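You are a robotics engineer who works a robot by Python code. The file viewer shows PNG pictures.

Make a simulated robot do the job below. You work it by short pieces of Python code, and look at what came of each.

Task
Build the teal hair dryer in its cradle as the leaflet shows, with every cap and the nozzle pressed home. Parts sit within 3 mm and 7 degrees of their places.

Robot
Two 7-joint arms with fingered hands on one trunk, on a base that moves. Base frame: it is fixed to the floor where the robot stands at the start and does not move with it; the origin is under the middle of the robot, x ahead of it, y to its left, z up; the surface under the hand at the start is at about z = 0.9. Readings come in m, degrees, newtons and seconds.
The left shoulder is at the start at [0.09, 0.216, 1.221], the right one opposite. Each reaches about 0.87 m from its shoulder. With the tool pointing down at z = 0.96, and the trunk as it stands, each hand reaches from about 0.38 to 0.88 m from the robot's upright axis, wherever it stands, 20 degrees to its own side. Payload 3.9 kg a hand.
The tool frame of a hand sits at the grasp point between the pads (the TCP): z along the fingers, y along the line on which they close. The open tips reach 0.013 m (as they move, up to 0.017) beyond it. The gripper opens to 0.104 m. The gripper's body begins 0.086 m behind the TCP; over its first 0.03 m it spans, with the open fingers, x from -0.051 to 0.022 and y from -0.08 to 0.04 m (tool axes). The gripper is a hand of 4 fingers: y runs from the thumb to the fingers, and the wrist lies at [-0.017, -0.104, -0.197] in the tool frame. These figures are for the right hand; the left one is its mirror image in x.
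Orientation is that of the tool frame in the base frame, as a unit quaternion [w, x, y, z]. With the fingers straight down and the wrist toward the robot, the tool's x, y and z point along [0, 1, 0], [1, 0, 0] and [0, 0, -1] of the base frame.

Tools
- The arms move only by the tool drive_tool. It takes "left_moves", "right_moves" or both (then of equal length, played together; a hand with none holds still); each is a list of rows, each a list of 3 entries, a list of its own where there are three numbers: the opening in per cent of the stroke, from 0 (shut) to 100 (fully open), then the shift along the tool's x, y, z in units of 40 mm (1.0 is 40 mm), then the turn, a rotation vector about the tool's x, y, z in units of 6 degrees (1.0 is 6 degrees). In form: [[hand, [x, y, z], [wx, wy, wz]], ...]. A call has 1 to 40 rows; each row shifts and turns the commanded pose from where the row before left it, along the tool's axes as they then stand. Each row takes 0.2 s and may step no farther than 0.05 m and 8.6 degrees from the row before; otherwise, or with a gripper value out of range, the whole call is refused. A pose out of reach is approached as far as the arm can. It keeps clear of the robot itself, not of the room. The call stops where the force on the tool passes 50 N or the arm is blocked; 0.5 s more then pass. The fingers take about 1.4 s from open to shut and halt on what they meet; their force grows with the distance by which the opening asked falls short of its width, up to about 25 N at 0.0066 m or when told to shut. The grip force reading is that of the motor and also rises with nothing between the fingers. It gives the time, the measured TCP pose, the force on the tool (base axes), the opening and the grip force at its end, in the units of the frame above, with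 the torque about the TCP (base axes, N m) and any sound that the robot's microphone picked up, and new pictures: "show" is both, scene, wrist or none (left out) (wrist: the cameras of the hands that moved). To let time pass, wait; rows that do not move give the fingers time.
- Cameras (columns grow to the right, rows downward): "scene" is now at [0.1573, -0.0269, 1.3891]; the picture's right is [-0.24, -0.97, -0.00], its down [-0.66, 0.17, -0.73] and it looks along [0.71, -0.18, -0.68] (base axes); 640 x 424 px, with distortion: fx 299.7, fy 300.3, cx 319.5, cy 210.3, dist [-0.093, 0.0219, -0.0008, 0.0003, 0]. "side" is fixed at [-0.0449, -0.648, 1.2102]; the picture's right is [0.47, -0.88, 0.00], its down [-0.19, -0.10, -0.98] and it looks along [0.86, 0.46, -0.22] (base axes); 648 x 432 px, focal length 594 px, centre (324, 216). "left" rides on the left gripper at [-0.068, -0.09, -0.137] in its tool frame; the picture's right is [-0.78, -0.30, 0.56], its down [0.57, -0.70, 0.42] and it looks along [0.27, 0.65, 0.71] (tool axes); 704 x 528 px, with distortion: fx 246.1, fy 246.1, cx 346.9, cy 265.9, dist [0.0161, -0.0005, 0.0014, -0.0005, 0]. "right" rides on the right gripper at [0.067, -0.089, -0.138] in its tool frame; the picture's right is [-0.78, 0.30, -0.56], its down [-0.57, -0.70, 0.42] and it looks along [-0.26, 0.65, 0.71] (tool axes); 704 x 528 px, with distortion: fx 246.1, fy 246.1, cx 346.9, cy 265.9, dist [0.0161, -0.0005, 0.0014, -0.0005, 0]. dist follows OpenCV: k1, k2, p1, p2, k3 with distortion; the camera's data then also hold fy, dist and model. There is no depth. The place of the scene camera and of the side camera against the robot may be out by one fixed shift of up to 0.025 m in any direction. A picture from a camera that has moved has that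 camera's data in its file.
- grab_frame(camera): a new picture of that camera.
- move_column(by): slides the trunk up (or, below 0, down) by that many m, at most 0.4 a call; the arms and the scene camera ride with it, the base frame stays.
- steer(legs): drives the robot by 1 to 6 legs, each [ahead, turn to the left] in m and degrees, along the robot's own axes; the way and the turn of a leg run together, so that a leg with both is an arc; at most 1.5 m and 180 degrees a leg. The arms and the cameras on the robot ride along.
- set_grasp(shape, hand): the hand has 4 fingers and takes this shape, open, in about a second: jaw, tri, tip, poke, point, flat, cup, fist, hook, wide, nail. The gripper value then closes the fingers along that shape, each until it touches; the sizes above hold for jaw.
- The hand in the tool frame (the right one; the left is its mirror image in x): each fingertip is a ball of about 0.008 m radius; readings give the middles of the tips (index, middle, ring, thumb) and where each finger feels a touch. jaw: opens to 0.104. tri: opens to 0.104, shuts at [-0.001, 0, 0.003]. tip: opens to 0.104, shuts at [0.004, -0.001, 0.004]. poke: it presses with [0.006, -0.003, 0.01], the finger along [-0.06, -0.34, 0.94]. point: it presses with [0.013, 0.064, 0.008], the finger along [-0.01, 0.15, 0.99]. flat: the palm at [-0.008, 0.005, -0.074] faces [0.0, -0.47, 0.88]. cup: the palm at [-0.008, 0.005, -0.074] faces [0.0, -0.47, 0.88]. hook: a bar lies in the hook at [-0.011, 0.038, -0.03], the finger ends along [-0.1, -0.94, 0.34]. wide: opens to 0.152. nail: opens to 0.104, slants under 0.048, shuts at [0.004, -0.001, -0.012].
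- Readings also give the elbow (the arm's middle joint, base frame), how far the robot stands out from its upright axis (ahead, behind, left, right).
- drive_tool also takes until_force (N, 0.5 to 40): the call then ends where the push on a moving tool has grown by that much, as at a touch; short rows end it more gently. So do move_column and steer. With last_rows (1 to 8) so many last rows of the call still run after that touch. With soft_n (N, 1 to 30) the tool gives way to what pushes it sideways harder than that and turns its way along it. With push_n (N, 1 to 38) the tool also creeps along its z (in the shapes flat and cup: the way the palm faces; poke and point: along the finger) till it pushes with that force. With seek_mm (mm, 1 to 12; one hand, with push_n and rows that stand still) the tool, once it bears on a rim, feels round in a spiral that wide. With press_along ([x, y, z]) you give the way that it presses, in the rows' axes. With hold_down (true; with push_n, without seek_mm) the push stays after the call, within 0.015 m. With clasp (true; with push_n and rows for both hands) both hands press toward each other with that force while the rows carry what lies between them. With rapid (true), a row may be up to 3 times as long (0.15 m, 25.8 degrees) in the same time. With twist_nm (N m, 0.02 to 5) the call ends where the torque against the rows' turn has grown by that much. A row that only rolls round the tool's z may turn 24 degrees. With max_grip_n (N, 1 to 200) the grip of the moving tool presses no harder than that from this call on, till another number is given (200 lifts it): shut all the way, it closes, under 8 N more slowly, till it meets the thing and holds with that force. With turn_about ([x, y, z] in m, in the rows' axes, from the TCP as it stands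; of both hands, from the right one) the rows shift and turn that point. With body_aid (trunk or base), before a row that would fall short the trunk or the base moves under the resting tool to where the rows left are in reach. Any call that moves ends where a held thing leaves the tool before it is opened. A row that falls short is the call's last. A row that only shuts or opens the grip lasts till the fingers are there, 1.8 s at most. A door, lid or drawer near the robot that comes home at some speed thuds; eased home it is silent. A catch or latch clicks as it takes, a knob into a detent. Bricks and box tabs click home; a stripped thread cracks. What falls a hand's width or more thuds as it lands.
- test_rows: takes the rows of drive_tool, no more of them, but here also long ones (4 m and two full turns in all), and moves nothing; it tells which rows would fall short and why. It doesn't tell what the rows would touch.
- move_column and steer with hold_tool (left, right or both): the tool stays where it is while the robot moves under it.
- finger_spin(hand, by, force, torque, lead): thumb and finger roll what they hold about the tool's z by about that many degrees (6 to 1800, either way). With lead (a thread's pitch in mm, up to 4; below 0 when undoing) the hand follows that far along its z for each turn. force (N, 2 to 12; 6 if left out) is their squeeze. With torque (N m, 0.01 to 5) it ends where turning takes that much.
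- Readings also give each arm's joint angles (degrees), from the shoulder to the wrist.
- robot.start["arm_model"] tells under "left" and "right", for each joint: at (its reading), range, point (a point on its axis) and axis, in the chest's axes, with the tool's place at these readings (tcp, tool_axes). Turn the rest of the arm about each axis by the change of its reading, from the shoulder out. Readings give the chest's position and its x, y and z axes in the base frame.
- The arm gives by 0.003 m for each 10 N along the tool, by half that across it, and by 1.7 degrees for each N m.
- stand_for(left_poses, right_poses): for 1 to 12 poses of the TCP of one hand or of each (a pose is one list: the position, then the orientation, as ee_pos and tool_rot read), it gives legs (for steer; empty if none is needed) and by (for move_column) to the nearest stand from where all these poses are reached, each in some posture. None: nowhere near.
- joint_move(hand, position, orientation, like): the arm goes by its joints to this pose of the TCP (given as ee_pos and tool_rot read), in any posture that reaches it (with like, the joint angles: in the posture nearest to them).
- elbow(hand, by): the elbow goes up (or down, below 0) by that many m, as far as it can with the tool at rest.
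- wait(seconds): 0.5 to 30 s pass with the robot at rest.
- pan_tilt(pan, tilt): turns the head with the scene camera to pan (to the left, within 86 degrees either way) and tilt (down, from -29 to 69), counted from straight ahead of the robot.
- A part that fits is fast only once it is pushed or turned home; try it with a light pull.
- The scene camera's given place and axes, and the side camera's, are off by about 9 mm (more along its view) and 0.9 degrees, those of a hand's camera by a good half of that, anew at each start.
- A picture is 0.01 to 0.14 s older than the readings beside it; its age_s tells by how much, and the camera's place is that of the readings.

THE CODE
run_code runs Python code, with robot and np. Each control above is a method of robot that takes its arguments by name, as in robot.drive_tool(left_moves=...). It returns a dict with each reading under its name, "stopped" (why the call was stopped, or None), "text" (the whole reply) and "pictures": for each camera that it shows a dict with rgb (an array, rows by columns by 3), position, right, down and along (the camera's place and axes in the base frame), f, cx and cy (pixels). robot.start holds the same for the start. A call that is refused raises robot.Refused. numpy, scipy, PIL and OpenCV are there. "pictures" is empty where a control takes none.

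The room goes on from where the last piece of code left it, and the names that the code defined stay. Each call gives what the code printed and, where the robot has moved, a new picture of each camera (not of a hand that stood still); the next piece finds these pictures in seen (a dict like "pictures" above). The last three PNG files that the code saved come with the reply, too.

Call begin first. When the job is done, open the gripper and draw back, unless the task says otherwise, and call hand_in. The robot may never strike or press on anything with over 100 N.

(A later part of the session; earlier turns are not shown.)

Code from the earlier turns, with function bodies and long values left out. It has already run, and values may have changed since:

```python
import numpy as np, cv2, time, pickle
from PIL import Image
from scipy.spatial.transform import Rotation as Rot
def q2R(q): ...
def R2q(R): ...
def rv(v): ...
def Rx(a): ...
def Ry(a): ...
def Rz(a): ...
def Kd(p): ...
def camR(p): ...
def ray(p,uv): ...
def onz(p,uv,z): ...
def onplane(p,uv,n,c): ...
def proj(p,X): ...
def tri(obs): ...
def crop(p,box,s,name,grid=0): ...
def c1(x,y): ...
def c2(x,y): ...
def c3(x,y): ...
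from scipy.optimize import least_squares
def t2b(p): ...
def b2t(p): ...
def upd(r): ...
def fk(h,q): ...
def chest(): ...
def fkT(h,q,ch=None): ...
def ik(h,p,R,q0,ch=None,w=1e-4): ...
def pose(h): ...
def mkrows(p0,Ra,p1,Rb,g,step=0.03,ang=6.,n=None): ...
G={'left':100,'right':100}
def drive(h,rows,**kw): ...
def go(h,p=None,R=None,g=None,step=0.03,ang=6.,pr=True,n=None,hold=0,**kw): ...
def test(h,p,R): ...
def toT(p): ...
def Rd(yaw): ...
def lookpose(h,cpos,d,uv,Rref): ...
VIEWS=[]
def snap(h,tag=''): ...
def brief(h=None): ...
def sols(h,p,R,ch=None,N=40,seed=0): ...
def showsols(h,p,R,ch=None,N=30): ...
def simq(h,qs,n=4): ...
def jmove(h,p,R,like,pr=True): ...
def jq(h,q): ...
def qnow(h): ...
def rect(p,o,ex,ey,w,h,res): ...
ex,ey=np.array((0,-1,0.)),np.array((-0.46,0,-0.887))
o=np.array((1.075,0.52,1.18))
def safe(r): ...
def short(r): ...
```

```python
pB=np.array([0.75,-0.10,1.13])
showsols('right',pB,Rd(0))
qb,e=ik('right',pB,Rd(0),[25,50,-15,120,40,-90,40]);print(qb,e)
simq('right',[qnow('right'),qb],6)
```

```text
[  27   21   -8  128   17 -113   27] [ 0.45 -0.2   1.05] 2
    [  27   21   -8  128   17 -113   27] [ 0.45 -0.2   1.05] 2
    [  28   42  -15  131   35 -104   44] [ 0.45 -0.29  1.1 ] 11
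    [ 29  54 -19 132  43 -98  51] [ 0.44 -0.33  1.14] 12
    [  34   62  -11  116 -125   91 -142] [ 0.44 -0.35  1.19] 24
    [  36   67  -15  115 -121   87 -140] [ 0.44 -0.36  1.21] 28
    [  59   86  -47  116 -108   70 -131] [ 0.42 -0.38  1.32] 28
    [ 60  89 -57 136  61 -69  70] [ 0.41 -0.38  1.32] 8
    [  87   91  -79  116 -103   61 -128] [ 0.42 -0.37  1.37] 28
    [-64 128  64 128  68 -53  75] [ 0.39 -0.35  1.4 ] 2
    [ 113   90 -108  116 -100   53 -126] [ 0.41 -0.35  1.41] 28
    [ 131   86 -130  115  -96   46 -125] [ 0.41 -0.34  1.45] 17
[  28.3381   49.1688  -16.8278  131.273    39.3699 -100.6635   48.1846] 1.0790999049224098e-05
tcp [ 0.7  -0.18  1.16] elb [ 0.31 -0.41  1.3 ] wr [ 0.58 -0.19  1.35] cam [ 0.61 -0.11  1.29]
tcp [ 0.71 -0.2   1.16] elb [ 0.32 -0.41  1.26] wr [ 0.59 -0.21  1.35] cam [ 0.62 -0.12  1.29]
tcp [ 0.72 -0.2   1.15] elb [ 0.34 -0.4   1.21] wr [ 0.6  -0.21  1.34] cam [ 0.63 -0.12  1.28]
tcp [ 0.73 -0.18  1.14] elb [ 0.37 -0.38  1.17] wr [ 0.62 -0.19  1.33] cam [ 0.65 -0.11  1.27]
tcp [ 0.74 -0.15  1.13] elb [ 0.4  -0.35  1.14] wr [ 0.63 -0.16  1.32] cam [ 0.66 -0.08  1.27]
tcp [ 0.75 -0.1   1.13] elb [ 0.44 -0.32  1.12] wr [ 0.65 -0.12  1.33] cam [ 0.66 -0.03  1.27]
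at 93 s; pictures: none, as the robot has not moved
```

```python
r=jmove('right',pB,Rd(0),qb)
VIEWS=[v for i,v in enumerate(VIEWS) if not(v['cam']=='right' and i not in (len(VIEWS)-9,len(VIEWS)-1))]
if qnow('right')[0]>15:
  for p,yaw in [((0.80,0.04,1.05),0),((0.82,0.16,1.04),0),((0.74,0.2,1.04),30),((0.76,0.25,1.04),60),((0.72,0.25,1.04),90),((0.66,0.14,1.04),90),((0.78,0.13,1.04),75),((0.78,0.08,1.06),-25)]:
    r=go('right',p,Rd(yaw));snap('right','cal')
    if short(r): break
Image.fromarray(np.vstack([np.hstack([VIEWS[i]['rgb'],VIEWS[i+1]['rgb']]) for i in (-8,-6)])).save('a.png')
Image.fromarray(np.vstack([np.hstack([VIEWS[i]['rgb'],VIEWS[i+1]['rgb']]) for i in (-4,-2)])).save('b.png')
```

```text
right p [ 0.7501 -0.1005  1.1299] y [ 1.     0.    -0.004] z [-0.004 -0.    -1.   ] F [0.  0.  0.2] M [-0.01 -0.02 -0.04] w 0.0 g 25.2 elb [ 0.43 -0.36  1.18] q [ 33  64 -23 132  49 -91  57]
right p [0.7988 0.0412 1.0482] y [1.    0.    0.002] z [ 0.002  0.004 -1.   ] F [-0.5  0.4 -0.3] M [ 0.01 -0.01 -0.02] w 0.0 g 25.1 elb [ 0.51 -0.26  1.14] q [ 47  41 -49 114  30 -90  66]
right p [0.8213 0.1587 1.0395] y [ 1.    -0.003  0.001] z [ 0.001 -0.009 -1.   ] F [ 0.6 -0.5 -0.3] M [-0.   -0.01  0.  ] w 0.0 g 24.8 elb [ 0.55 -0.16  1.15] q [ 59  23 -58  96  27 -90  72]
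right p [0.7397 0.1997 1.0429] y [0.867 0.498 0.006] z [ 0.006  0.001 -1.   ] F [-0.8  0.4 -0.5] M [0.01 0.04 0.03] w 0.0 g 24.9 elb [ 0.55 -0.19  1.14] q [ 55  28 -60 111  34 -81  54]
right p [0.7604 0.2509 1.0406] y [ 0.495  0.869 -0.003] z [-0.008  0.001 -1.   ] F [0.2 0.1 0.8] M [-0.04 -0.01 -0.01] w 0.0 g 24.9 elb [ 0.57 -0.16  1.17] q [ 62  24 -58  97  56 -66  18]
right p [0.7194 0.2501 1.038 ] y [-0.003  1.     0.006] z [ 0.009  0.006 -1.   ] F [-0.4  0.1 -0.3] M [-0.04 -0.03 -0.01] w 0.0 g 25.2 elb [ 0.57 -0.16  1.17] q [ 64  26 -56  97  77 -67 -15]
right p [0.6588 0.1405 1.0418] y [ 0.001  1.    -0.001] z [-0.004 -0.001 -1.   ] F [ 0.4 -0.4  0.4] M [-0.01 -0.02 -0.01] w 0.0 g 25.1 elb [ 0.52 -0.27  1.17] q [ 51  46 -50 122  80 -69 -12]
right p [0.7822 0.13   1.037 ] y [ 0.26   0.966 -0.005] z [-0.005 -0.003 -1.   ] F [-0.5  0.6  0.5] M [-0.01 -0.02  0.  ] w 0.0 g 25.2 elb [ 0.54 -0.24  1.17] q [ 56  40 -50 101  77 -67 -12]
right p [0.7783 0.0794 1.0629] y [ 0.906 -0.424  0.001] z [ 0.002  0.003 -1.   ] F [ 0.3 -0.7  0. ] M [0.   0.01 0.01] w 0.0 g 25.0 elb [ 0.54 -0.19  1.14] q [  54   29  -54  110   25 -111   92]
at 119 s; pictures: scene, right, side, a.png, b.png
```

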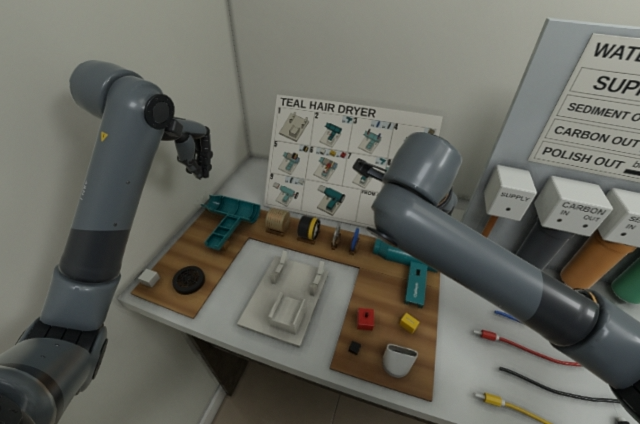

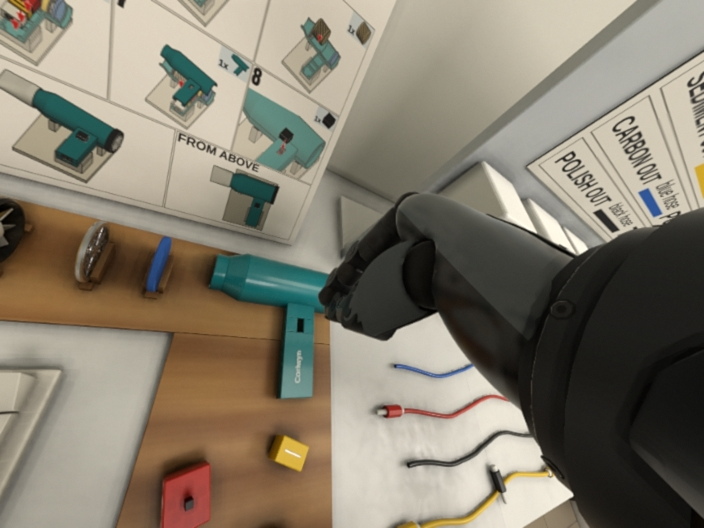

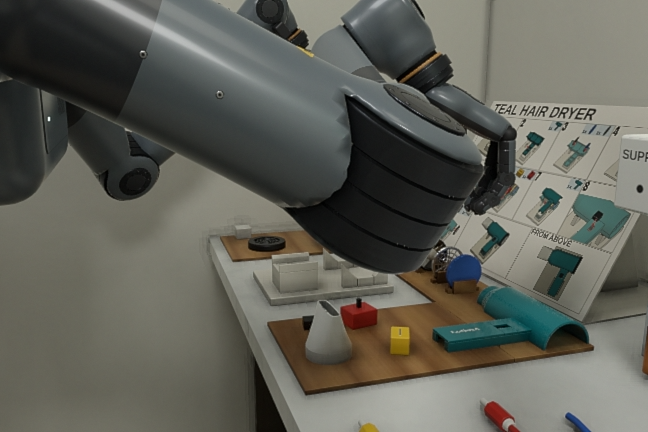

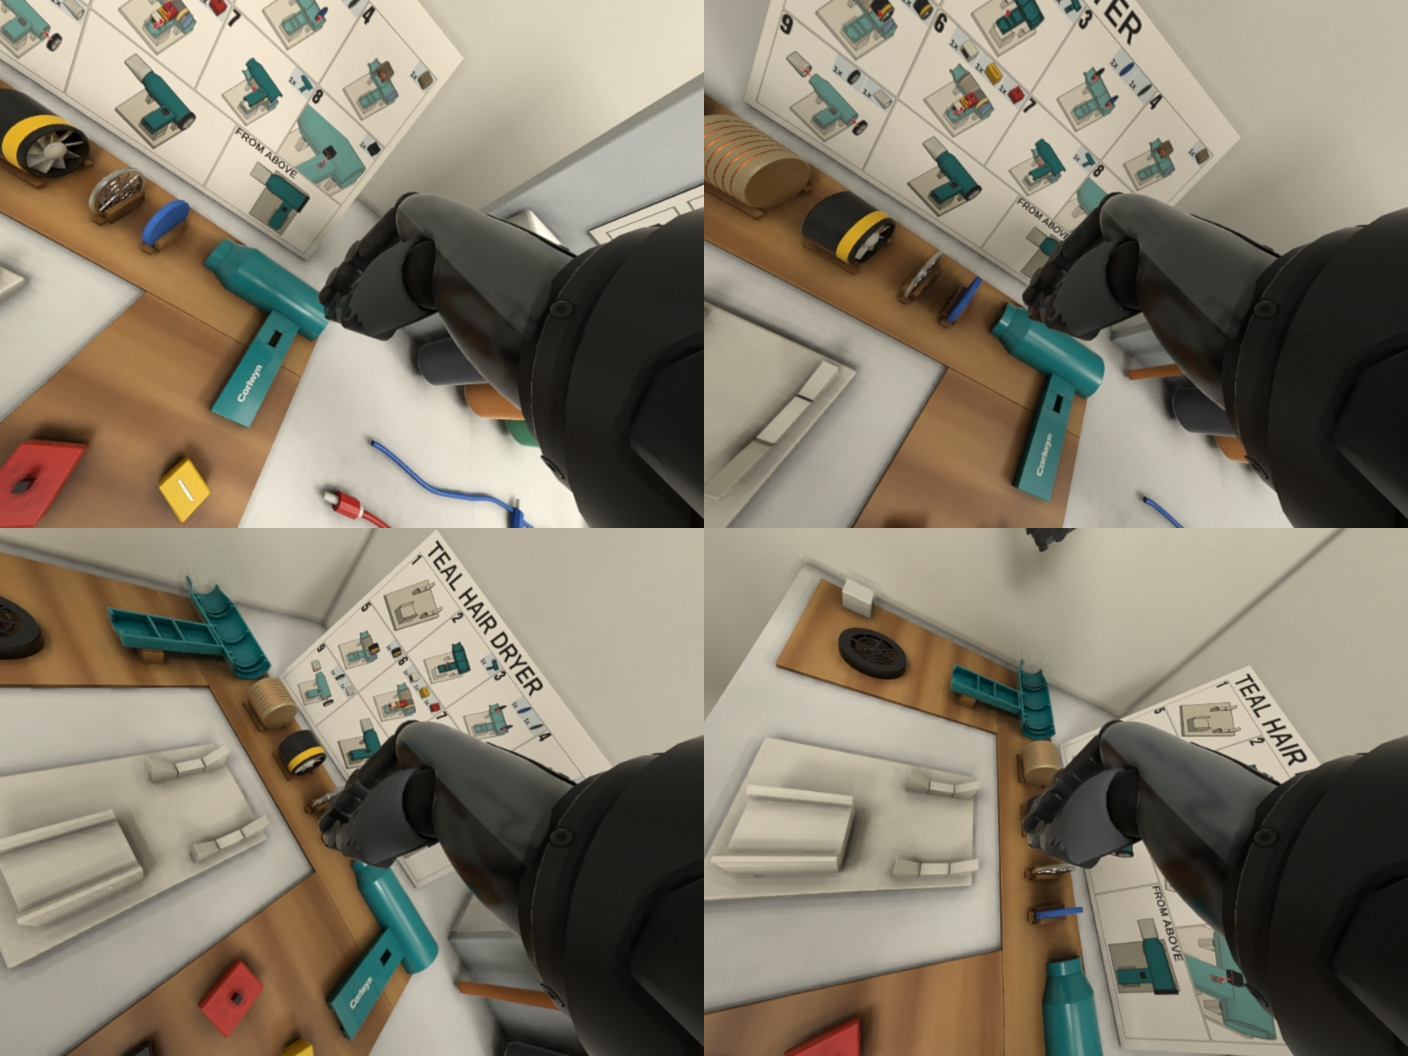

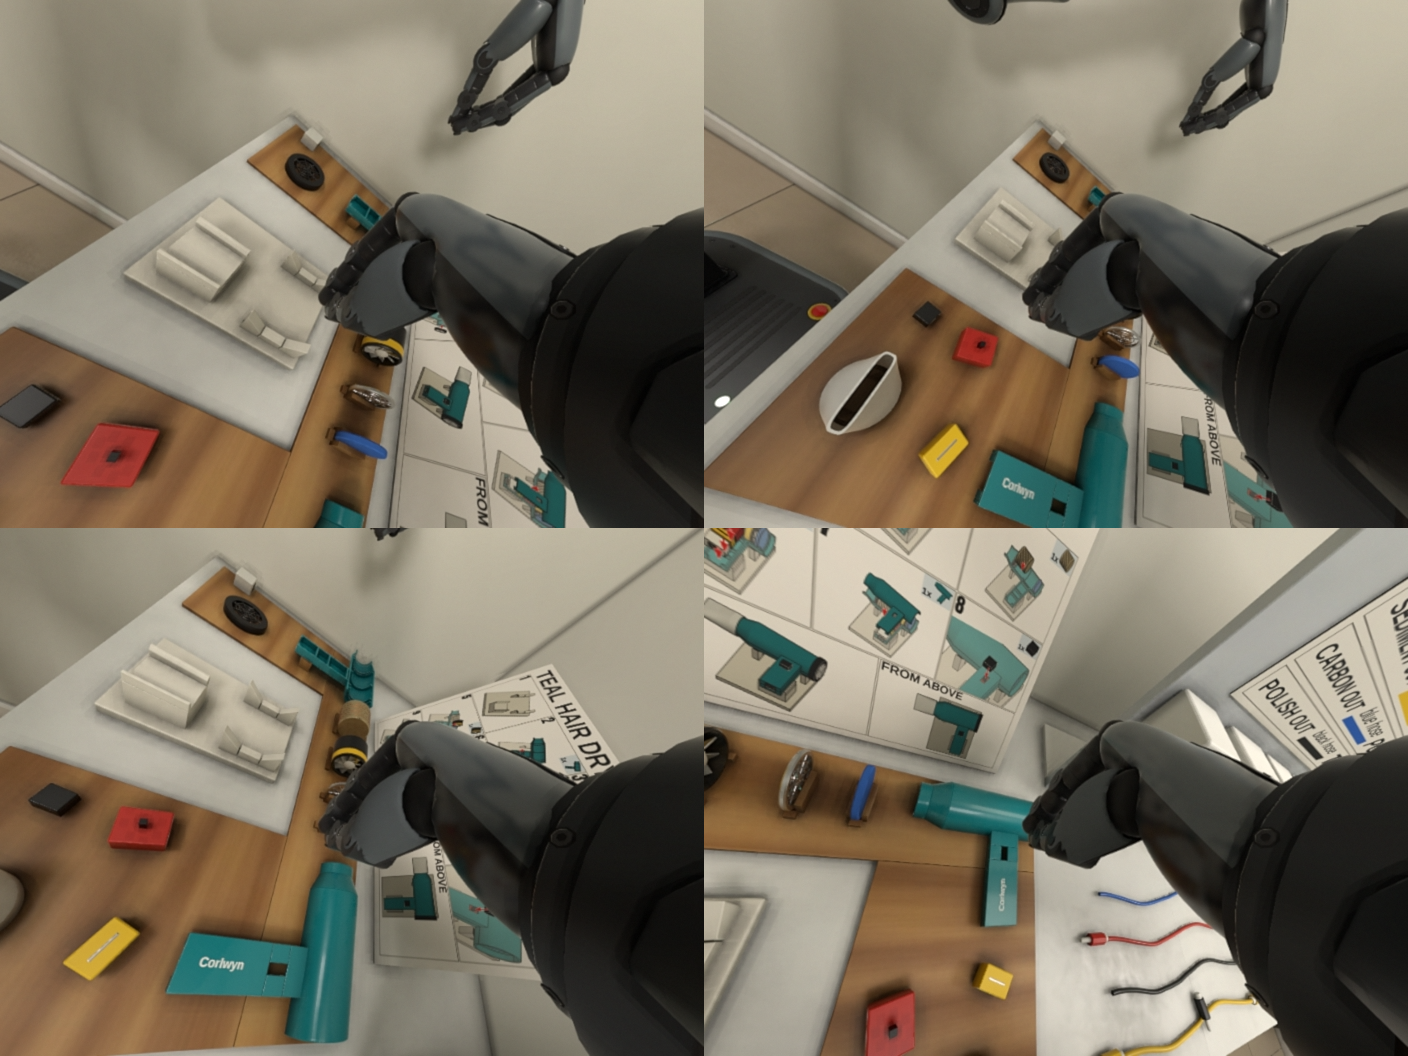

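```python
src=r'''
import scipy.sparse as sp
def pixmap(p,X):
    Y=(X-p['position'])@camR(p);K,dd=Kd(p);z=np.maximum(Y[...,2],1e-3);x=Y[...,0]/z;y=Y[...,1]/z;r2=np.minimum(x*x+y*y,8)
    k=1+dd[0]*r2+dd[1]*r2*r2;xd=x*k+2*dd[2]*x*y+dd[3]*(r2+2*x*x);yd=y*k+dd[2]*(r2+2*y*y)+2*dd[3]*x*y
    return np.stack([K[0,0]*xd+K[0,2],K[1,1]*yd+K[1,2]],-1)
def rect2(p,o,ex,ey,w,h,res,img=None,interp=cv2.INTER_CUBIC):
    u,v=np.meshgrid(np.arange(int(w/res)),np.arange(int(h/res)))
    X=np.array(o)+u[...,None]*res*np.array(ex)+v[...,None]*res*np.array(ey)
    m=np.clip(pixmap(p,X),-50,2000).astype('f4');return cv2.remap(p['rgb'] if img is None else img,m[...,0],m[...,1],interp)
HM={}
m=np.full((528,704),255,np.uint8);cv2.fillPoly(m,[np.array([(0,255),(75,280),(230,200),(295,195),(385,300),(375,345),(300,375),(245,355),(150,470),(120,528),(0,528)])],0);m[:4]=0;m[-4:]=0;m[:,:4]=0;m[:,-4:]=0;HM['left']=m
m=np.full((528,704),255,np.uint8);cv2.fillPoly(m,[np.array([(704,200),(590,235),(460,190),(395,185),(305,295),(320,330),(390,350),(440,325),(510,410),(570,528),(704,528)])],0);m[:4]=0;m[-4:]=0;m[:,:4]=0;m[:,-4:]=0;HM['right']=m
CAL={'left':np.zeros(6),'right':np.zeros(6)}
def cal(p,c=None):
    c=CAL.get(p['cam'],np.zeros(6)) if c is None else c
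    C=camR(p);q=dict(p);q['position']=p['position']+C@c[:3];C=C@Rot.from_rotvec(c[3:]).as_matrix()
    q['right'],q['down'],q['along']=C.T;return q
def tracks(views,o,ex,ey,w,h,res,half,srch,nmax=60,thr=0.85):
    I=[cv2.cvtColor(rect2(v,o,ex,ey,w,h,res),cv2.COLOR_RGB2GRAY).astype('f4') for v in views]
    M=[cv2.erode(rect2(v,o,ex,ey,w,h,res,HM[v['cam']],cv2.INTER_NEAREST),np.ones((2*half+1,)*2,np.uint8),borderValue=0) for v in views]
    I=[cv2.GaussianBlur(i,(0,0),1.5) for i in I];T=[];taken=np.full(I[0].shape,255,np.uint8)
    for k in np.argsort([-m.sum() for m in M]):
        pts=cv2.goodFeaturesToTrack(I[k],nmax,0.08,half*1.2,mask=M[k]&taken,blockSize=half)
        if pts is None: continue
        for x,y in pts.reshape(-1,2).astype(int):
            t=I[k][y-half:y+half+1,x-half:x+half+1]
            if t.shape!=(2*half+1,)*2 or t.std()<6: continue
            ob=[]
            for j in range(len(views)):
                x0,y0=max(0,x-half-srch),max(0,y-half-srch);S_=I[j][y0:y+half+srch+1,x0:x+half+srch+1]
                c=cv2.matchTemplate(S_,t,cv2.TM_CCOEFF_NORMED);b,a=np.unravel_index(c.argmax(),c.shape)
                if c[b,a]<thr or a in(0,c.shape[1]-1) or b in(0,c.shape[0]-1) or not M[j][y0+b+half,x0+a+half]: continue
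                g=np.array([c[b,a+1]-c[b,a-1],c[b+1,a]-c[b-1,a]])/2;hxy=(c[b+1,a+1]+c[b-1,a-1]-c[b+1,a-1]-c[b-1,a+1])/4
                H=np.array([[c[b,a+1]+c[b,a-1]-2*c[b,a],hxy],[hxy,c[b+1,a]+c[b-1,a]-2*c[b,a]]])
                if np.linalg.eigvalsh(H).max()>-1e-3: continue
                dd=-np.linalg.solve(H,g)
                X=np.array(o)+(x0+a+half+dd[0])*res*np.array(ex)+(y0+b+half+dd[1])*res*np.array(ey);ob.append((j,pixmap(views[j],X)))
            if len(ob)>=4: T.append((np.array(o)+x*res*np.array(ex)+y*res*np.array(ey),ob));cv2.circle(taken,(int(x),int(y)),int(half*1.2),0,-1)
    return T
def BA(views,T,sp_=0.0,sr=0.0):
    vi=np.array([j for X,ob in T for j,_ in ob]);pi=np.array([i for i,(X,ob) in enumerate(T) for _ in ob]);uv=np.array([u for X,ob in T for _,u in ob])
    nv=len(views);nP=len(T);ci=np.array([0 if v['cam']=='left' else 1 for v in views])
    def f(x):
        c=x[:12].reshape(2,6);e=x[12:12+6*nv].reshape(nv,6);X=x[12+6*nv:].reshape(-1,3);r=np.zeros((len(vi),2))
        for j,v in enumerate(views):
            s=vi==j;r[s]=pixmap(cal(v,c[ci[j]]+e[j]*np.r_[[sp_]*3,[sr]*3]),X[pi[s]])-uv[s]
        return np.r_[r.ravel()/0.5,e.ravel(),(c/np.r_[[0.005]*3,[0.01]*3]).ravel()]
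    x0=np.r_[CAL['left'],CAL['right'],np.zeros(6*nv),np.array([X for X,_ in T]).ravel()]
    J=sp.lil_matrix((2*len(vi)+6*nv+12,len(x0)),dtype=int)
    for k in range(len(vi)):
        J[2*k:2*k+2,6*ci[vi[k]]:6*ci[vi[k]]+6]=1;J[2*k:2*k+2,12+6*vi[k]:18+6*vi[k]]=1;J[2*k:2*k+2,12+6*nv+3*pi[k]:15+6*nv+3*pi[k]]=1
    for k in range(6*nv): J[2*len(vi)+k,12+k]=1
    for k in range(12): J[2*len(vi)+6*nv+k,k]=1
    s=least_squares(f,x0,jac_sparsity=J,x_scale='jac',loss='soft_l1',max_nfev=60,tr_options=dict(atol=1e-10,btol=1e-10,maxiter=2000))
    r=s.fun[:2*len(vi)].reshape(-1,2)*0.5;e=np.linalg.norm(r,axis=1)
    print('med',np.median(e),'90%',np.percentile(e,90),[round(float(np.median(e[vi==j])),1) if (vi==j).any() else None for j in range(nv)])
    return s.x[:12].reshape(2,6),s.x[12:12+6*nv].reshape(nv,6),s.x[12+6*nv:].reshape(-1,3)
'''
open('h5.py','w').write(src); exec(src)
t0=time.time()
TL=tracks(VIEWS,o,ex,ey,0.48,0.33,0.0005,22,30);print(len(TL),sum(len(t[1]) for t in TL),time.time()-t0)
c,e,X=BA(VIEWS,TL);print(c[:,:3]*1000,np.degrees(c[:,3:]),time.time()-t0)
cen=np.median(X,0);n=np.linalg.svd(X-X.mean(0))[2][2];print(X.mean(0),n,np.std((X-cen)@n))
```

```text
<string>:23: RuntimeWarning: overflow encountered in scalar negative
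245 1940 12.204576253890991
med 0.8239873718875215 90% 1.7454245368679258 [0.7, 0.4, 1.6, 0.4, 1.3, 0.8, 0.9, 1.2, 0.8, 0.6, 1.0, 0.8, 0.6, 1.6, 0.4, 1.0, 1.4, 0.5, 1.0, 0.6, 0.7, 0.9, 1.3, 0.9, 1.1, 0.8, 0.7]
[[-6.7175 -0.7898  2.468 ]
 [ 8.3132  8.0172 -2.8777]] [[ 0.3791  0.082   0.2587]
 [-0.114   0.3096 -0.1254]] 18.75617742538452
[0.9972 0.2701 1.0362] [-0.8707 -0.0227  0.4912] 0.004940203292858162
at 119 s; pictures: none, as the robot has not moved
```

```python
for it in range(2):
    CAL['left'],CAL['right']=c
    for _ in range(3):
        XL=X[:len(TL)];w=np.abs((XL-cen)@n)<0.004;cen=XL[w].mean(0);n=np.linalg.svd(XL[w]-cen)[2][2];n*=np.sign(n[2])
    ex=np.cross([0,0,1],n);ex/=np.linalg.norm(ex);ex*=-np.sign(ex[1]);ey=np.cross(ex,n);ey*=-np.sign(ey[2]);o=cen-ex*0.25-ey*0.16
    VC=[cal(v) for v in VIEWS]
    TL=tracks(VC,o,ex,ey,0.5,0.33,0.0005,18,10,thr=0.9)
    TM=tracks(VC,(0.9,0.66,0.906),(0,-1,0),(-1,0,0),0.68,0.37,0.0005,14,12,thr=0.93)
    print(len(TL),len(TM))
    c,e,X=BA(VIEWS,TL+TM,0.0005,0.0015);print(c[:,:3]*1000,np.degrees(c[:,3:]),e.std(0))
    print(cen,n,np.std((X[:len(TL)]-cen)@n))
print(np.sort(X[len(TL):,2]))
c0,_,_=BA(VIEWS,TL+TM);print(c0[:,:3]*1000,np.degrees(c0[:,3:]))
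```

```text
230 83
med 0.07151493675711931 90% 0.2642666925184877 [0.1, 0.1, 0.1, 0.1, 0.1, 0.1, 0.1, 0.1, 0.1, 0.1, 0.1, 0.1, 0.1, 0.1, 0.1, 0.1, 0.1, 0.1, 0.1, 0.1, 0.1, 0.1, 0.1, 0.2, 0.1, 0.2, 0.1]
[[-6.31   -1.1278  3.053 ]
 [ 8.0293  5.8754 -3.3069]] [[ 0.3377 -0.061   0.1943]
 [-0.3839  0.388  -0.1001]] [1.3418 1.183  1.166  0.6633 0.6299 0.6218]
[0.997  0.2674 1.0369] [-0.8675 -0.0279  0.4966] 0.00039339078782075343
241 76
med 0.06781762655923125 90% 0.21106136825028834 [0.1, 0.1, 0.1, 0.1, 0.1, 0.1, 0.1, 0.1, 0.1, 0.0, 0.1, 0.1, 0.1, 0.1, 0.1, 0.1, 0.1, 0.1, 0.1, 0.1, 0.1, 0.1, 0.1, 0.2, 0.1, 0.1, 0.1]
[[-6.3936 -1.2134  3.0196]
 [ 8.1317  5.7636 -3.3429]] [[ 0.3328 -0.0612  0.1909]
 [-0.3871  0.3841 -0.112 ]] [1.3756 1.1648 1.1863 0.6508 0.6001 0.597 ]
[1.0024 0.2788 1.0469] [-0.866  -0.0261  0.4994] 9.244769045763724e-05
[0.8983 0.8994 0.9001 0.901  0.9022 0.9024 0.9032 0.9034 0.904  0.9045 0.9048 0.9048 0.9056 0.9062 0.9062 0.9064 0.9075 0.9077 0.9078 0.9078 0.908  0.9088
 0.9089 0.9091 0.9092 0.9093 0.9095 0.9111 0.9115 0.9115 0.9116 0.9123 0.9123 0.9125 0.9127 0.9127 0.9131 0.9145 0.9168 0.9169 0.9181 0.9181 0.9185 0.9186
 0.9189 0.9191 0.9195 0.9196 0.9196 0.9197 0.92   0.92   0.9201 0.9203 0.9213 0.9217 0.9219 0.9228 0.9231 0.9233 0.9234 0.9236 0.9241 0.9244 0.9245 0.9245
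 0.9246 0.9251 0.9256 0.9257 0.9257 0.9265 0.9266 0.9267 0.9286 0.9289]
med 0.8341099326682874 90% 1.6316311677834672 [0.6, 0.4, 1.8, 0.5, 1.2, 0.9, 1.1, 1.2, 0.7, 0.6, 1.0, 0.8, 0.7, 1.7, 0.4, 1.1, 1.2, 1.1, 0.5, 1.1, 1.1, 0.3, 1.6, 0.9, 1.3, 1.3, 0.4]
[[-7.2418 -0.677   2.7024]
 [ 8.2043  7.2743 -3.2079]] [[ 0.4256  0.0563  0.2314]
 [-0.2053  0.3894 -0.0531]]
at 119 s; pictures: none, as the robot has not moved
```

```python
CAL['left'],CAL['right']=c
VR=[cal(v,CAL[v['cam']]+e[j]*np.r_[[0.0005]*3,[0.0015]*3]) for j,v in enumerate(VIEWS)]
XL=X[:len(TL)].copy()
for j,v in enumerate(VR):
    C=camR(VIEWS[j]);t=np.array([-0.068,-0.09,-0.137]) if v['cam']=='left' else np.array([0.067,-0.089,-0.138])
    print(j,v['cam'],v['position'],np.round(1000*C@e[j,:3]*0.0005,1),np.round(1000*(v['tp']+v['tR']@t-VIEWS[j]['position']),1))
def top(p,xc,yc,z,w,h=None,res=0.0002,grid=0.01,gain=1.0):
    h=h or w;a=rect2(p,(xc+h/2,yc+w/2,z),(0,-1,0),(-1,0,0),w,h,res)
    if gain!=1: a=(255*(a/255.)**(1/gain)).astype('u1')
    if grid:
        xs=np.arange(np.ceil((xc-h/2)/grid),(xc+h/2)/grid)*grid;ys=np.arange(np.ceil((yc-w/2)/grid),(yc+w/2)/grid)*grid
        for x in xs:
            V=int(round((xc+h/2-x)/res));cv2.putText(a,'%d'%round(x*1000),(1,V+4),0,.4,(255,0,0),1)
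            for y in ys: cv2.drawMarker(a,(int(round((yc+w/2-y)/res)),V),(255,0,0),0,5,1)
        for y in ys: cv2.putText(a,'%d'%round(y*1000),(int(round((yc+w/2-y)/res))-12,10),0,.4,(255,0,0),1)
    return a
def save(ims,name,cols=None):
    cols=cols or len(ims);H=max(i.shape[0] for i in ims);W=max(i.shape[1] for i in ims)
    ims=[np.pad(i,((0,H-i.shape[0]+2),(0,W-i.shape[1]+2),(0,0))) for i in ims];ims+=[np.zeros_like(ims[0])]*(-len(ims)%cols)
    Image.fromarray(np.vstack([np.hstack(ims[i:i+cols]) for i in range(0,len(ims),cols)])).save(name)
save([top(VR[k],0.67,0.32,0.908,0.2,0.24,0.00035,0.02) for k in (15,16,21,22)],'a.png',2)
```

```text
0 left [0.7981 0.177  1.1634] [ 0.3  0.1 -0.6] [-1.2 -0.5 -1.2]
1 left [0.8434 0.2071 1.2035] [ 0.9  0.1 -0.4] [-0.4  0.8 -0. ]
2 left [0.8511 0.3058 1.2   ] [-0.2  1.3  0.1] [-1.1  0.7  0.2]
3 left [0.8516 0.4089 1.2013] [-0.7  0.3  0.3] [-0.3 -1.1 -0.9]
4 left [0.8078 0.4048 1.1352] [-0.7 -0.4 -0.5] [-1.4  0.7 -1.8]
5 left [0.8163 0.3043 1.1303] [0.6 0.  0.1] [-0.7  0.6 -0.6]
6 left [0.8081 0.1264 1.1346] [-0.3 -1.1  0.5] [-1.6  0.1 -0.5]
7 left [0.7556 0.1545 1.1702] [-0.9 -0.2 -0.7] [-1.2  0.1 -1.4]
8 left [0.6342 0.1385 1.169 ] [-0.7  0.2  0.4] [-1.5  0.1 -0.8]
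9 left [0.7174 0.297  1.1702] [0.4 0.3 0.6] [-0.7 -1.3  1.3]
10 left [0.7973 0.3183 1.1686] [1.2 0.  1.1] [-0.5  0.1  0.4]
11 left [0.7967 0.4583 1.1686] [-0.1  1.1 -0.2] [-0.9  0.2  0.6]
12 left [0.6754 0.4675 1.1681] [-0.2 -0.2  0. ] [-1.5  1.3 -0.7]
13 left [0.6407 0.4093 1.1708] [-0.4 -0.9  1.4] [0.1 0.2 0.9]
14 left [0.7452 0.3191 1.1879] [ 1.   0.1 -0.8] [ 0.7  0.3 -0.5]
15 left [0.6548 0.3159 1.1692] [ 0.5 -0.8 -0.7] [-0.4 -1.2 -1.5]
16 left [0.689 0.3   1.169] [0.9 0.5 0.6] [-1.1  1.3 -0.6]
17 right [0.6266 0.0564 1.1934] [0.1 0.8 0. ] [-2.  -0.2  0.1]
18 right [0.5927 0.0515 1.1918] [ 0.2 -0.4  0.2] [ 0.7 -1.6  0.2]
19 right [0.7066 0.1003 1.1914] [-0.2  0.6 -0.3] [-1.  -0.8 -1. ]
20 right [0.7287 0.2189 1.1829] [-0.5 -1.1 -0.5] [-0.6 -1.4 -2.1]
21 right [0.6295 0.2046 1.1846] [ 0.2 -0.8  0.3] [-0.  -1.6  0.3]
22 right [0.6649 0.1979 1.1841] [-2.1 -0.  -0.6] [-2.1  1.1 -0.9]
23 right [0.6598 0.1563 1.1806] [ 0.1 -0.   0.2] [ 0.5  0.1 -1. ]
24 right [0.6017 0.0483 1.1841] [-0.4  1.   0.5] [-1.1  0.6  1. ]
25 right [0.7004 0.0552 1.1805] [-0.6  0.3 -0.6] [ 1.5  1.1 -0.9]
26 right [0.7196 0.1712 1.2055] [-0.2 -0.4 -0. ] [-1.2 -0.7 -0. ]
at 119 s; pictures: a.png
```

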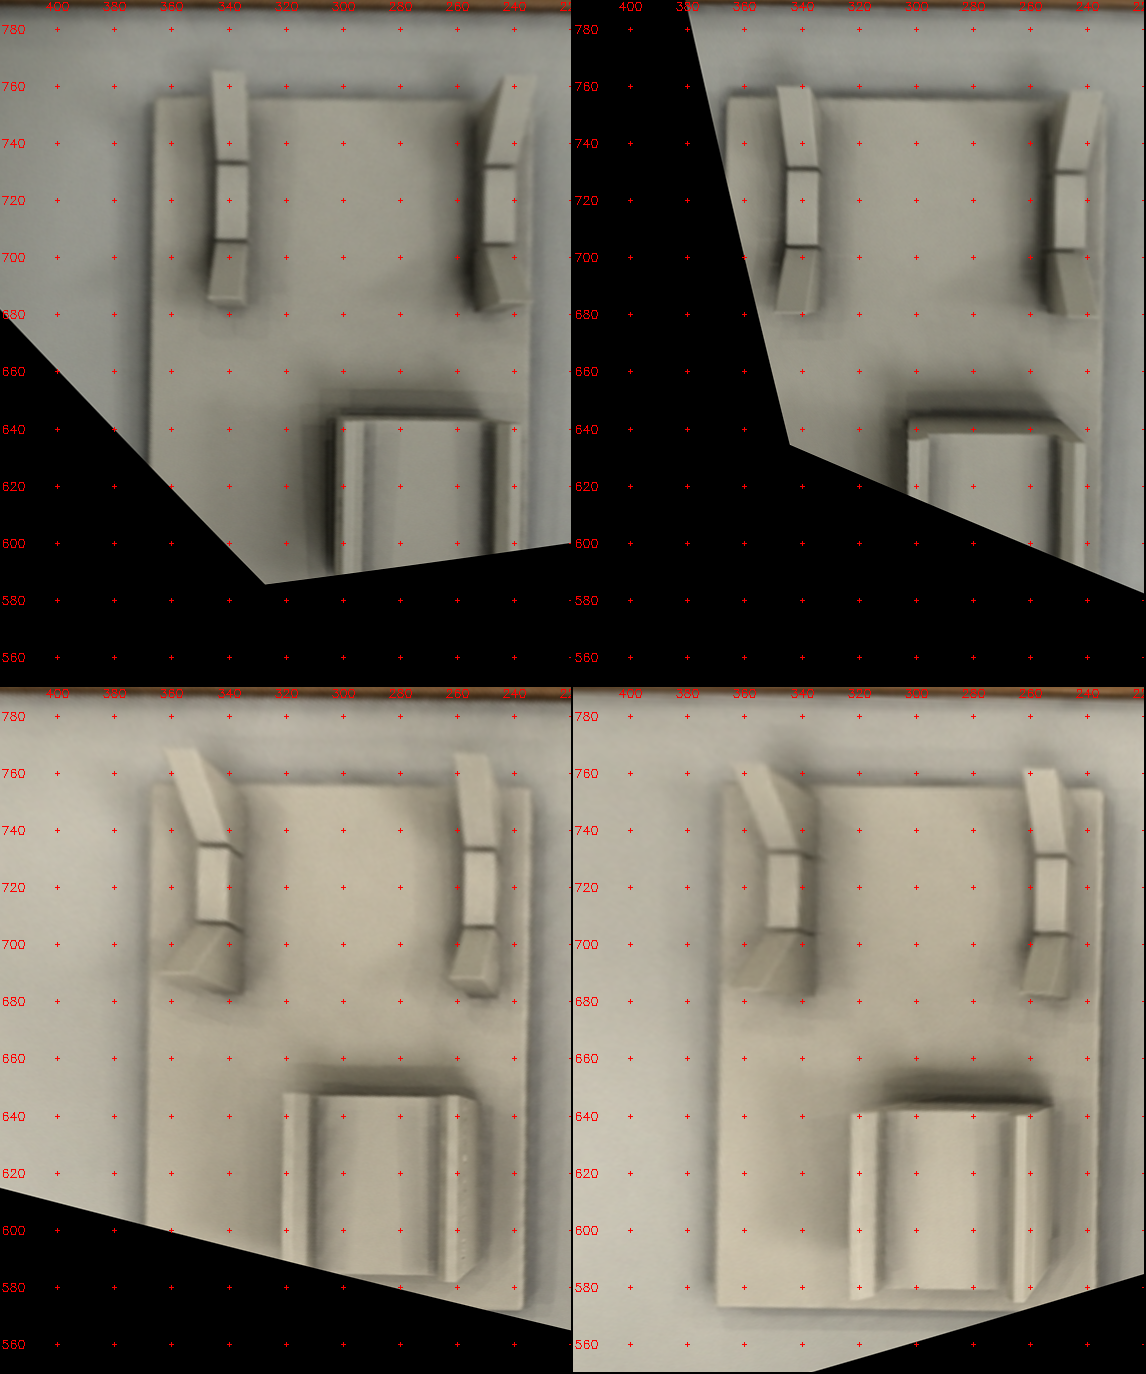

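```python
def triP(obs):
    A=np.zeros((3,3));b=np.zeros(3);L_=[]
    for p,X in obs:
        v=np.array(X)-p['position'];v/=np.linalg.norm(v);M=np.eye(3)-np.outer(v,v);A+=M;b+=M@p['position'];L_.append((M,p['position']))
    X=np.linalg.solve(A,b);return np.round(X*1000,1),[round(1000*float(np.linalg.norm(M@(X-o_))),1) for M,o_ in L_]
def pk(k,u,v): 
    t=(15,16,21,22).index(k);return VR[k],(0.79-(v-687*(t//2))*.00035,0.42-(u-573*(t%2))*.00035,0.908)
print('Lflat',triP([pk(15,232,202),pk(16,802.5,207.5),pk(21,213,884),pk(22,783.5,891)]))
print('Rflat',triP([pk(15,500,205),pk(16,1070,211),pk(21,480,888),pk(22,1050.5,894.5)]))
print('Ltip far',triP([pk(15,228,71),pk(16,794,86),pk(21,181,748),pk(22,750,764)]))
print('Ltip near',triP([pk(15,225,299),pk(16,793,313),pk(21,178,971),pk(22,747,988)]))
print('Rtip far',triP([pk(15,519,75),pk(16,1086,91),pk(21,471,753),pk(22,1039,768)]))
print('plate FL',triP([pk(15,155,99),pk(16,728,98),pk(21,152,786),pk(22,724,786)]))
print('wallL far outer',triP([pk(15,342,420),pk(16,908,439),pk(21,284,1093),pk(22,852,1113)]))
print('wallR far outer',triP([pk(15,521,423),pk(16,1086,443),pk(21,461,1096),pk(22,1029,1115)]))
print('floor far mid',triP([pk(15,425,417),pk(16,994,434),pk(21,378,1095),pk(22,947,1110)]))
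save([top(VR[k],0.80,0.555,0.935,0.19,0.2,0.0003,0.02,1.4) for k in (11,10,13,21)],'a.png',2)
```

```text
Lflat (array([715.5, 337.3, 924.4]), [0.2, 0.2, 0.2, 0.2])
Rflat (array([714.3, 249.4, 924.3]), [0.0, 0.1, 0.2, 0.2])
Ltip far (array([750. , 336.7, 944.5]), [0.3, 0.1, 0.3, 0.1])
Ltip near (array([681.7, 337.2, 945.3]), [0.9, 0.4, 0.6, 0.3])
Rtip far (array([748.8, 248.9, 944.2]), [0.2, 0.3, 0.4, 0.3])
plate FL (array([754.5, 365.3, 910.6]), [0.2, 0.6, 0.3, 0.2])
wallL far outer (array([644.9, 302.6, 951.3]), [0.3, 0.3, 0.2, 0.3])
wallR far outer (array([644.1, 250.4, 951.3]), [0.2, 0.2, 0.2, 0.2])
floor far mid (array([645.1, 277. , 944.1]), [0.6, 0.5, 0.3, 0.3])
at 119 s; pictures: a.png
```

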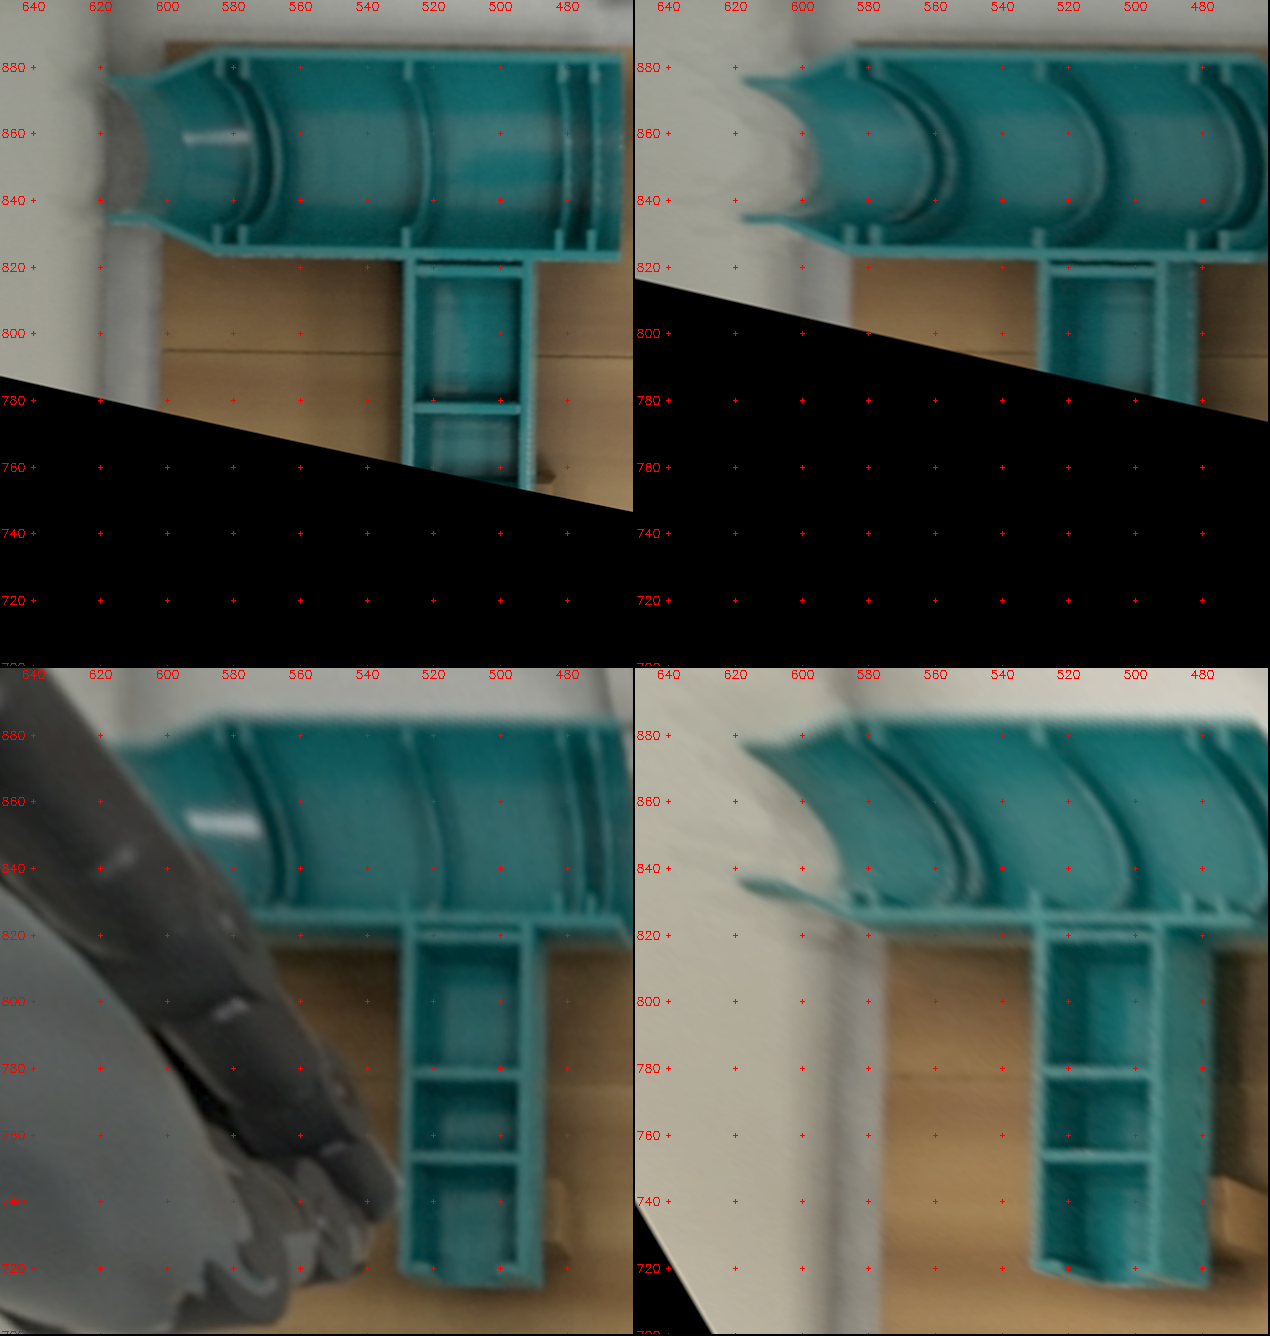

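```python
go('right',[0.70,0.16,1.06],Rd(75))
go('left',[0.74,0.42,1.03],Rd(0))
FT={};ims=[]
for sh in ['jaw','tri','tip','nail']:
    r=upd(robot.set_grasp(shape=sh,hand='left'));G['left']=100;FT[sh]=[]
    for g in [100,75,60,45,30,20,10,0]:
        r=drive('left',[[g,[0,0,0],[0,0,0]]]*2);G['left']=g
        FT[sh].append((g,r['left_width'],np.array(r['left_fingertips'])));print(sh,g,r['left_width'],r['left_finger_force'],(np.array(r['left_fingertips'])*1000).round(0).astype(int).tolist())
        if g in(60,20):
            v=snap('right','fing');VIEWS.pop();uv=proj(cal(v),pose('left')[0]).astype(int);ims.append(cv2.resize(v['rgb'][max(0,uv[1]-110):uv[1]+40,uv[0]-60:uv[0]+90],None,fx=2.5,fy=2.5,interpolation=cv2.INTER_CUBIC))
save(ims,'a.png',4)
```

```text
right p [0.6993 0.1608 1.0606] y [0.251 0.968 0.   ] z [ 0.009 -0.002 -1.   ] F [ 0.5  0.2 -0.2] M [-0.02  0.02  0.01] w 0.0 g 25.0 elb [ 0.53 -0.25  1.18] q [ 54  42 -51 118  70 -68   3]
left p [0.7364 0.4205 1.0295] y [ 1.  0. -0.] z [-0.     0.004 -1.   ] F [ 0.5 -0.4 -0.4] M [0. 0. 0.] w 0.0 g 24.8 elb [0.35 0.47 1.03] q [  8  29   0 125  25 -92  17]
jaw 100 0.0951 0.1 [[-12, 58, 3], [11, 60, 4], [36, 59, 0], [0, -61, 1]]
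jaw 75 0.0787 0.0 [[-11, 46, 5], [12, 47, 4], [34, 46, 0], [0, -47, 3]]
jaw 60 0.0626 0.1 [[-10, 40, 4], [11, 39, 3], [33, 40, 0], [0, -40, 3]]
jaw 45 0.0461 0.1 [[-10, 31, 4], [11, 31, 4], [32, 32, -1], [0, -32, 2]]
jaw 30 0.0319 0.0 [[-9, 23, 5], [12, 23, 4], [32, 24, 0], [0, -25, 3]]
jaw 20 0.0188 0.1 [[-8, 19, 4], [11, 19, 4], [31, 19, 0], [-1, -19, 3]]
jaw 10 0.011 0.0 [[-8, 13, 4], [11, 13, 4], [32, 13, 0], [-1, -13, 3]]
jaw 0 0.0 25.2 [[-6, 4, 4], [11, 4, 2], [30, 4, 0], [1, -4, 2]]
tri 100 0.1004 0.0 [[-12, 59, 3], [11, 60, 4], [31, -7, -53], [0, -60, 1]]
tri 75 0.0768 0.0 [[-11, 46, 4], [11, 46, 4], [30, -7, -54], [0, -48, 3]]
tri 60 0.062 0.1 [[-11, 38, 4], [10, 40, 4], [30, -7, -54], [0, -40, 3]]
tri 45 0.0458 0.1 [[-9, 31, 4], [11, 31, 3], [30, -7, -54], [-1, -33, 3]]
tri 30 0.0308 0.0 [[-9, 24, 4], [11, 24, 3], [30, -7, -54], [0, -24, 3]]
tri 20 0.0193 0.1 [[-9, 18, 4], [11, 18, 4], [30, -7, -54], [0, -19, 3]]
tri 10 0.0093 0.0 [[-8, 13, 4], [11, 12, 4], [30, -7, -54], [0, -14, 3]]
tri 0 0.0 24.8 [[-7, 4, 4], [11, 2, 4], [30, -7, -56], [0, -5, 3]]
tip 100 0.0995 0.0 [[-13, 58, 3], [11, -4, -45], [30, -7, -54], [0, -60, 2]]
tip 75 0.078 0.0 [[-11, 47, 5], [11, -4, -46], [30, -7, -54], [-1, -47, 2]]
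tip 60 0.064 0.1 [[-10, 38, 4], [11, -4, -46], [30, -7, -54], [0, -40, 2]]
tip 45 0.0467 0.1 [[-10, 30, 3], [11, -3, -46], [30, -7, -54], [0, -32, 3]]
tip 30 0.0302 0.1 [[-9, 22, 4], [10, -3, -46], [30, -7, -54], [-1, -25, 3]]
tip 20 0.0166 0.1 [[-7, 17, 4], [12, -4, -46], [30, -7, -54], [0, -18, 3]]
tip 10 0.0094 0.1 [[-8, 11, 3], [10, -4, -46], [30, -7, -54], [0, -12, 2]]
tip 0 0.0 25.4 [[-7, -1, 3], [11, -3, -50], [31, -7, -57], [4, -2, 1]]
nail 100 0.0989 0.0 [[-12, 58, 2], [11, -4, -46], [29, -7, -54], [-1, -60, 1]]
nail 75 0.0769 0.1 [[-10, 46, 4], [11, -4, -46], [29, -7, -54], [-1, -48, 3]]
nail 60 0.0646 10.2 [[-10, 33, -2], [11, -4, -48], [29, -7, -57], [0, -36, 0]]
nail 45 0.0459 0.1 [[-10, 30, -11], [12, -4, -46], [30, -8, -54], [0, -32, -13]]
nail 30 0.0312 0.0 [[-9, 24, -12], [11, -3, -45], [30, -8, -54], [-1, -24, -13]]
nail 20 0.0202 0.0 [[-9, 17, -12], [11, -3, -45], [30, -8, -54], [-1, -18, -14]]
nail 10 0.0084 0.0 [[-8, 12, -12], [11, -3, -46], [30, -8, -54], [1, -13, -13]]
nail 0 0.0 25.3 [[-7, 2, -13], [11, -4, -49], [30, -7, -57], [2, -5, -15]]
at 186 s; pictures: scene, right, left, side, a.png
```

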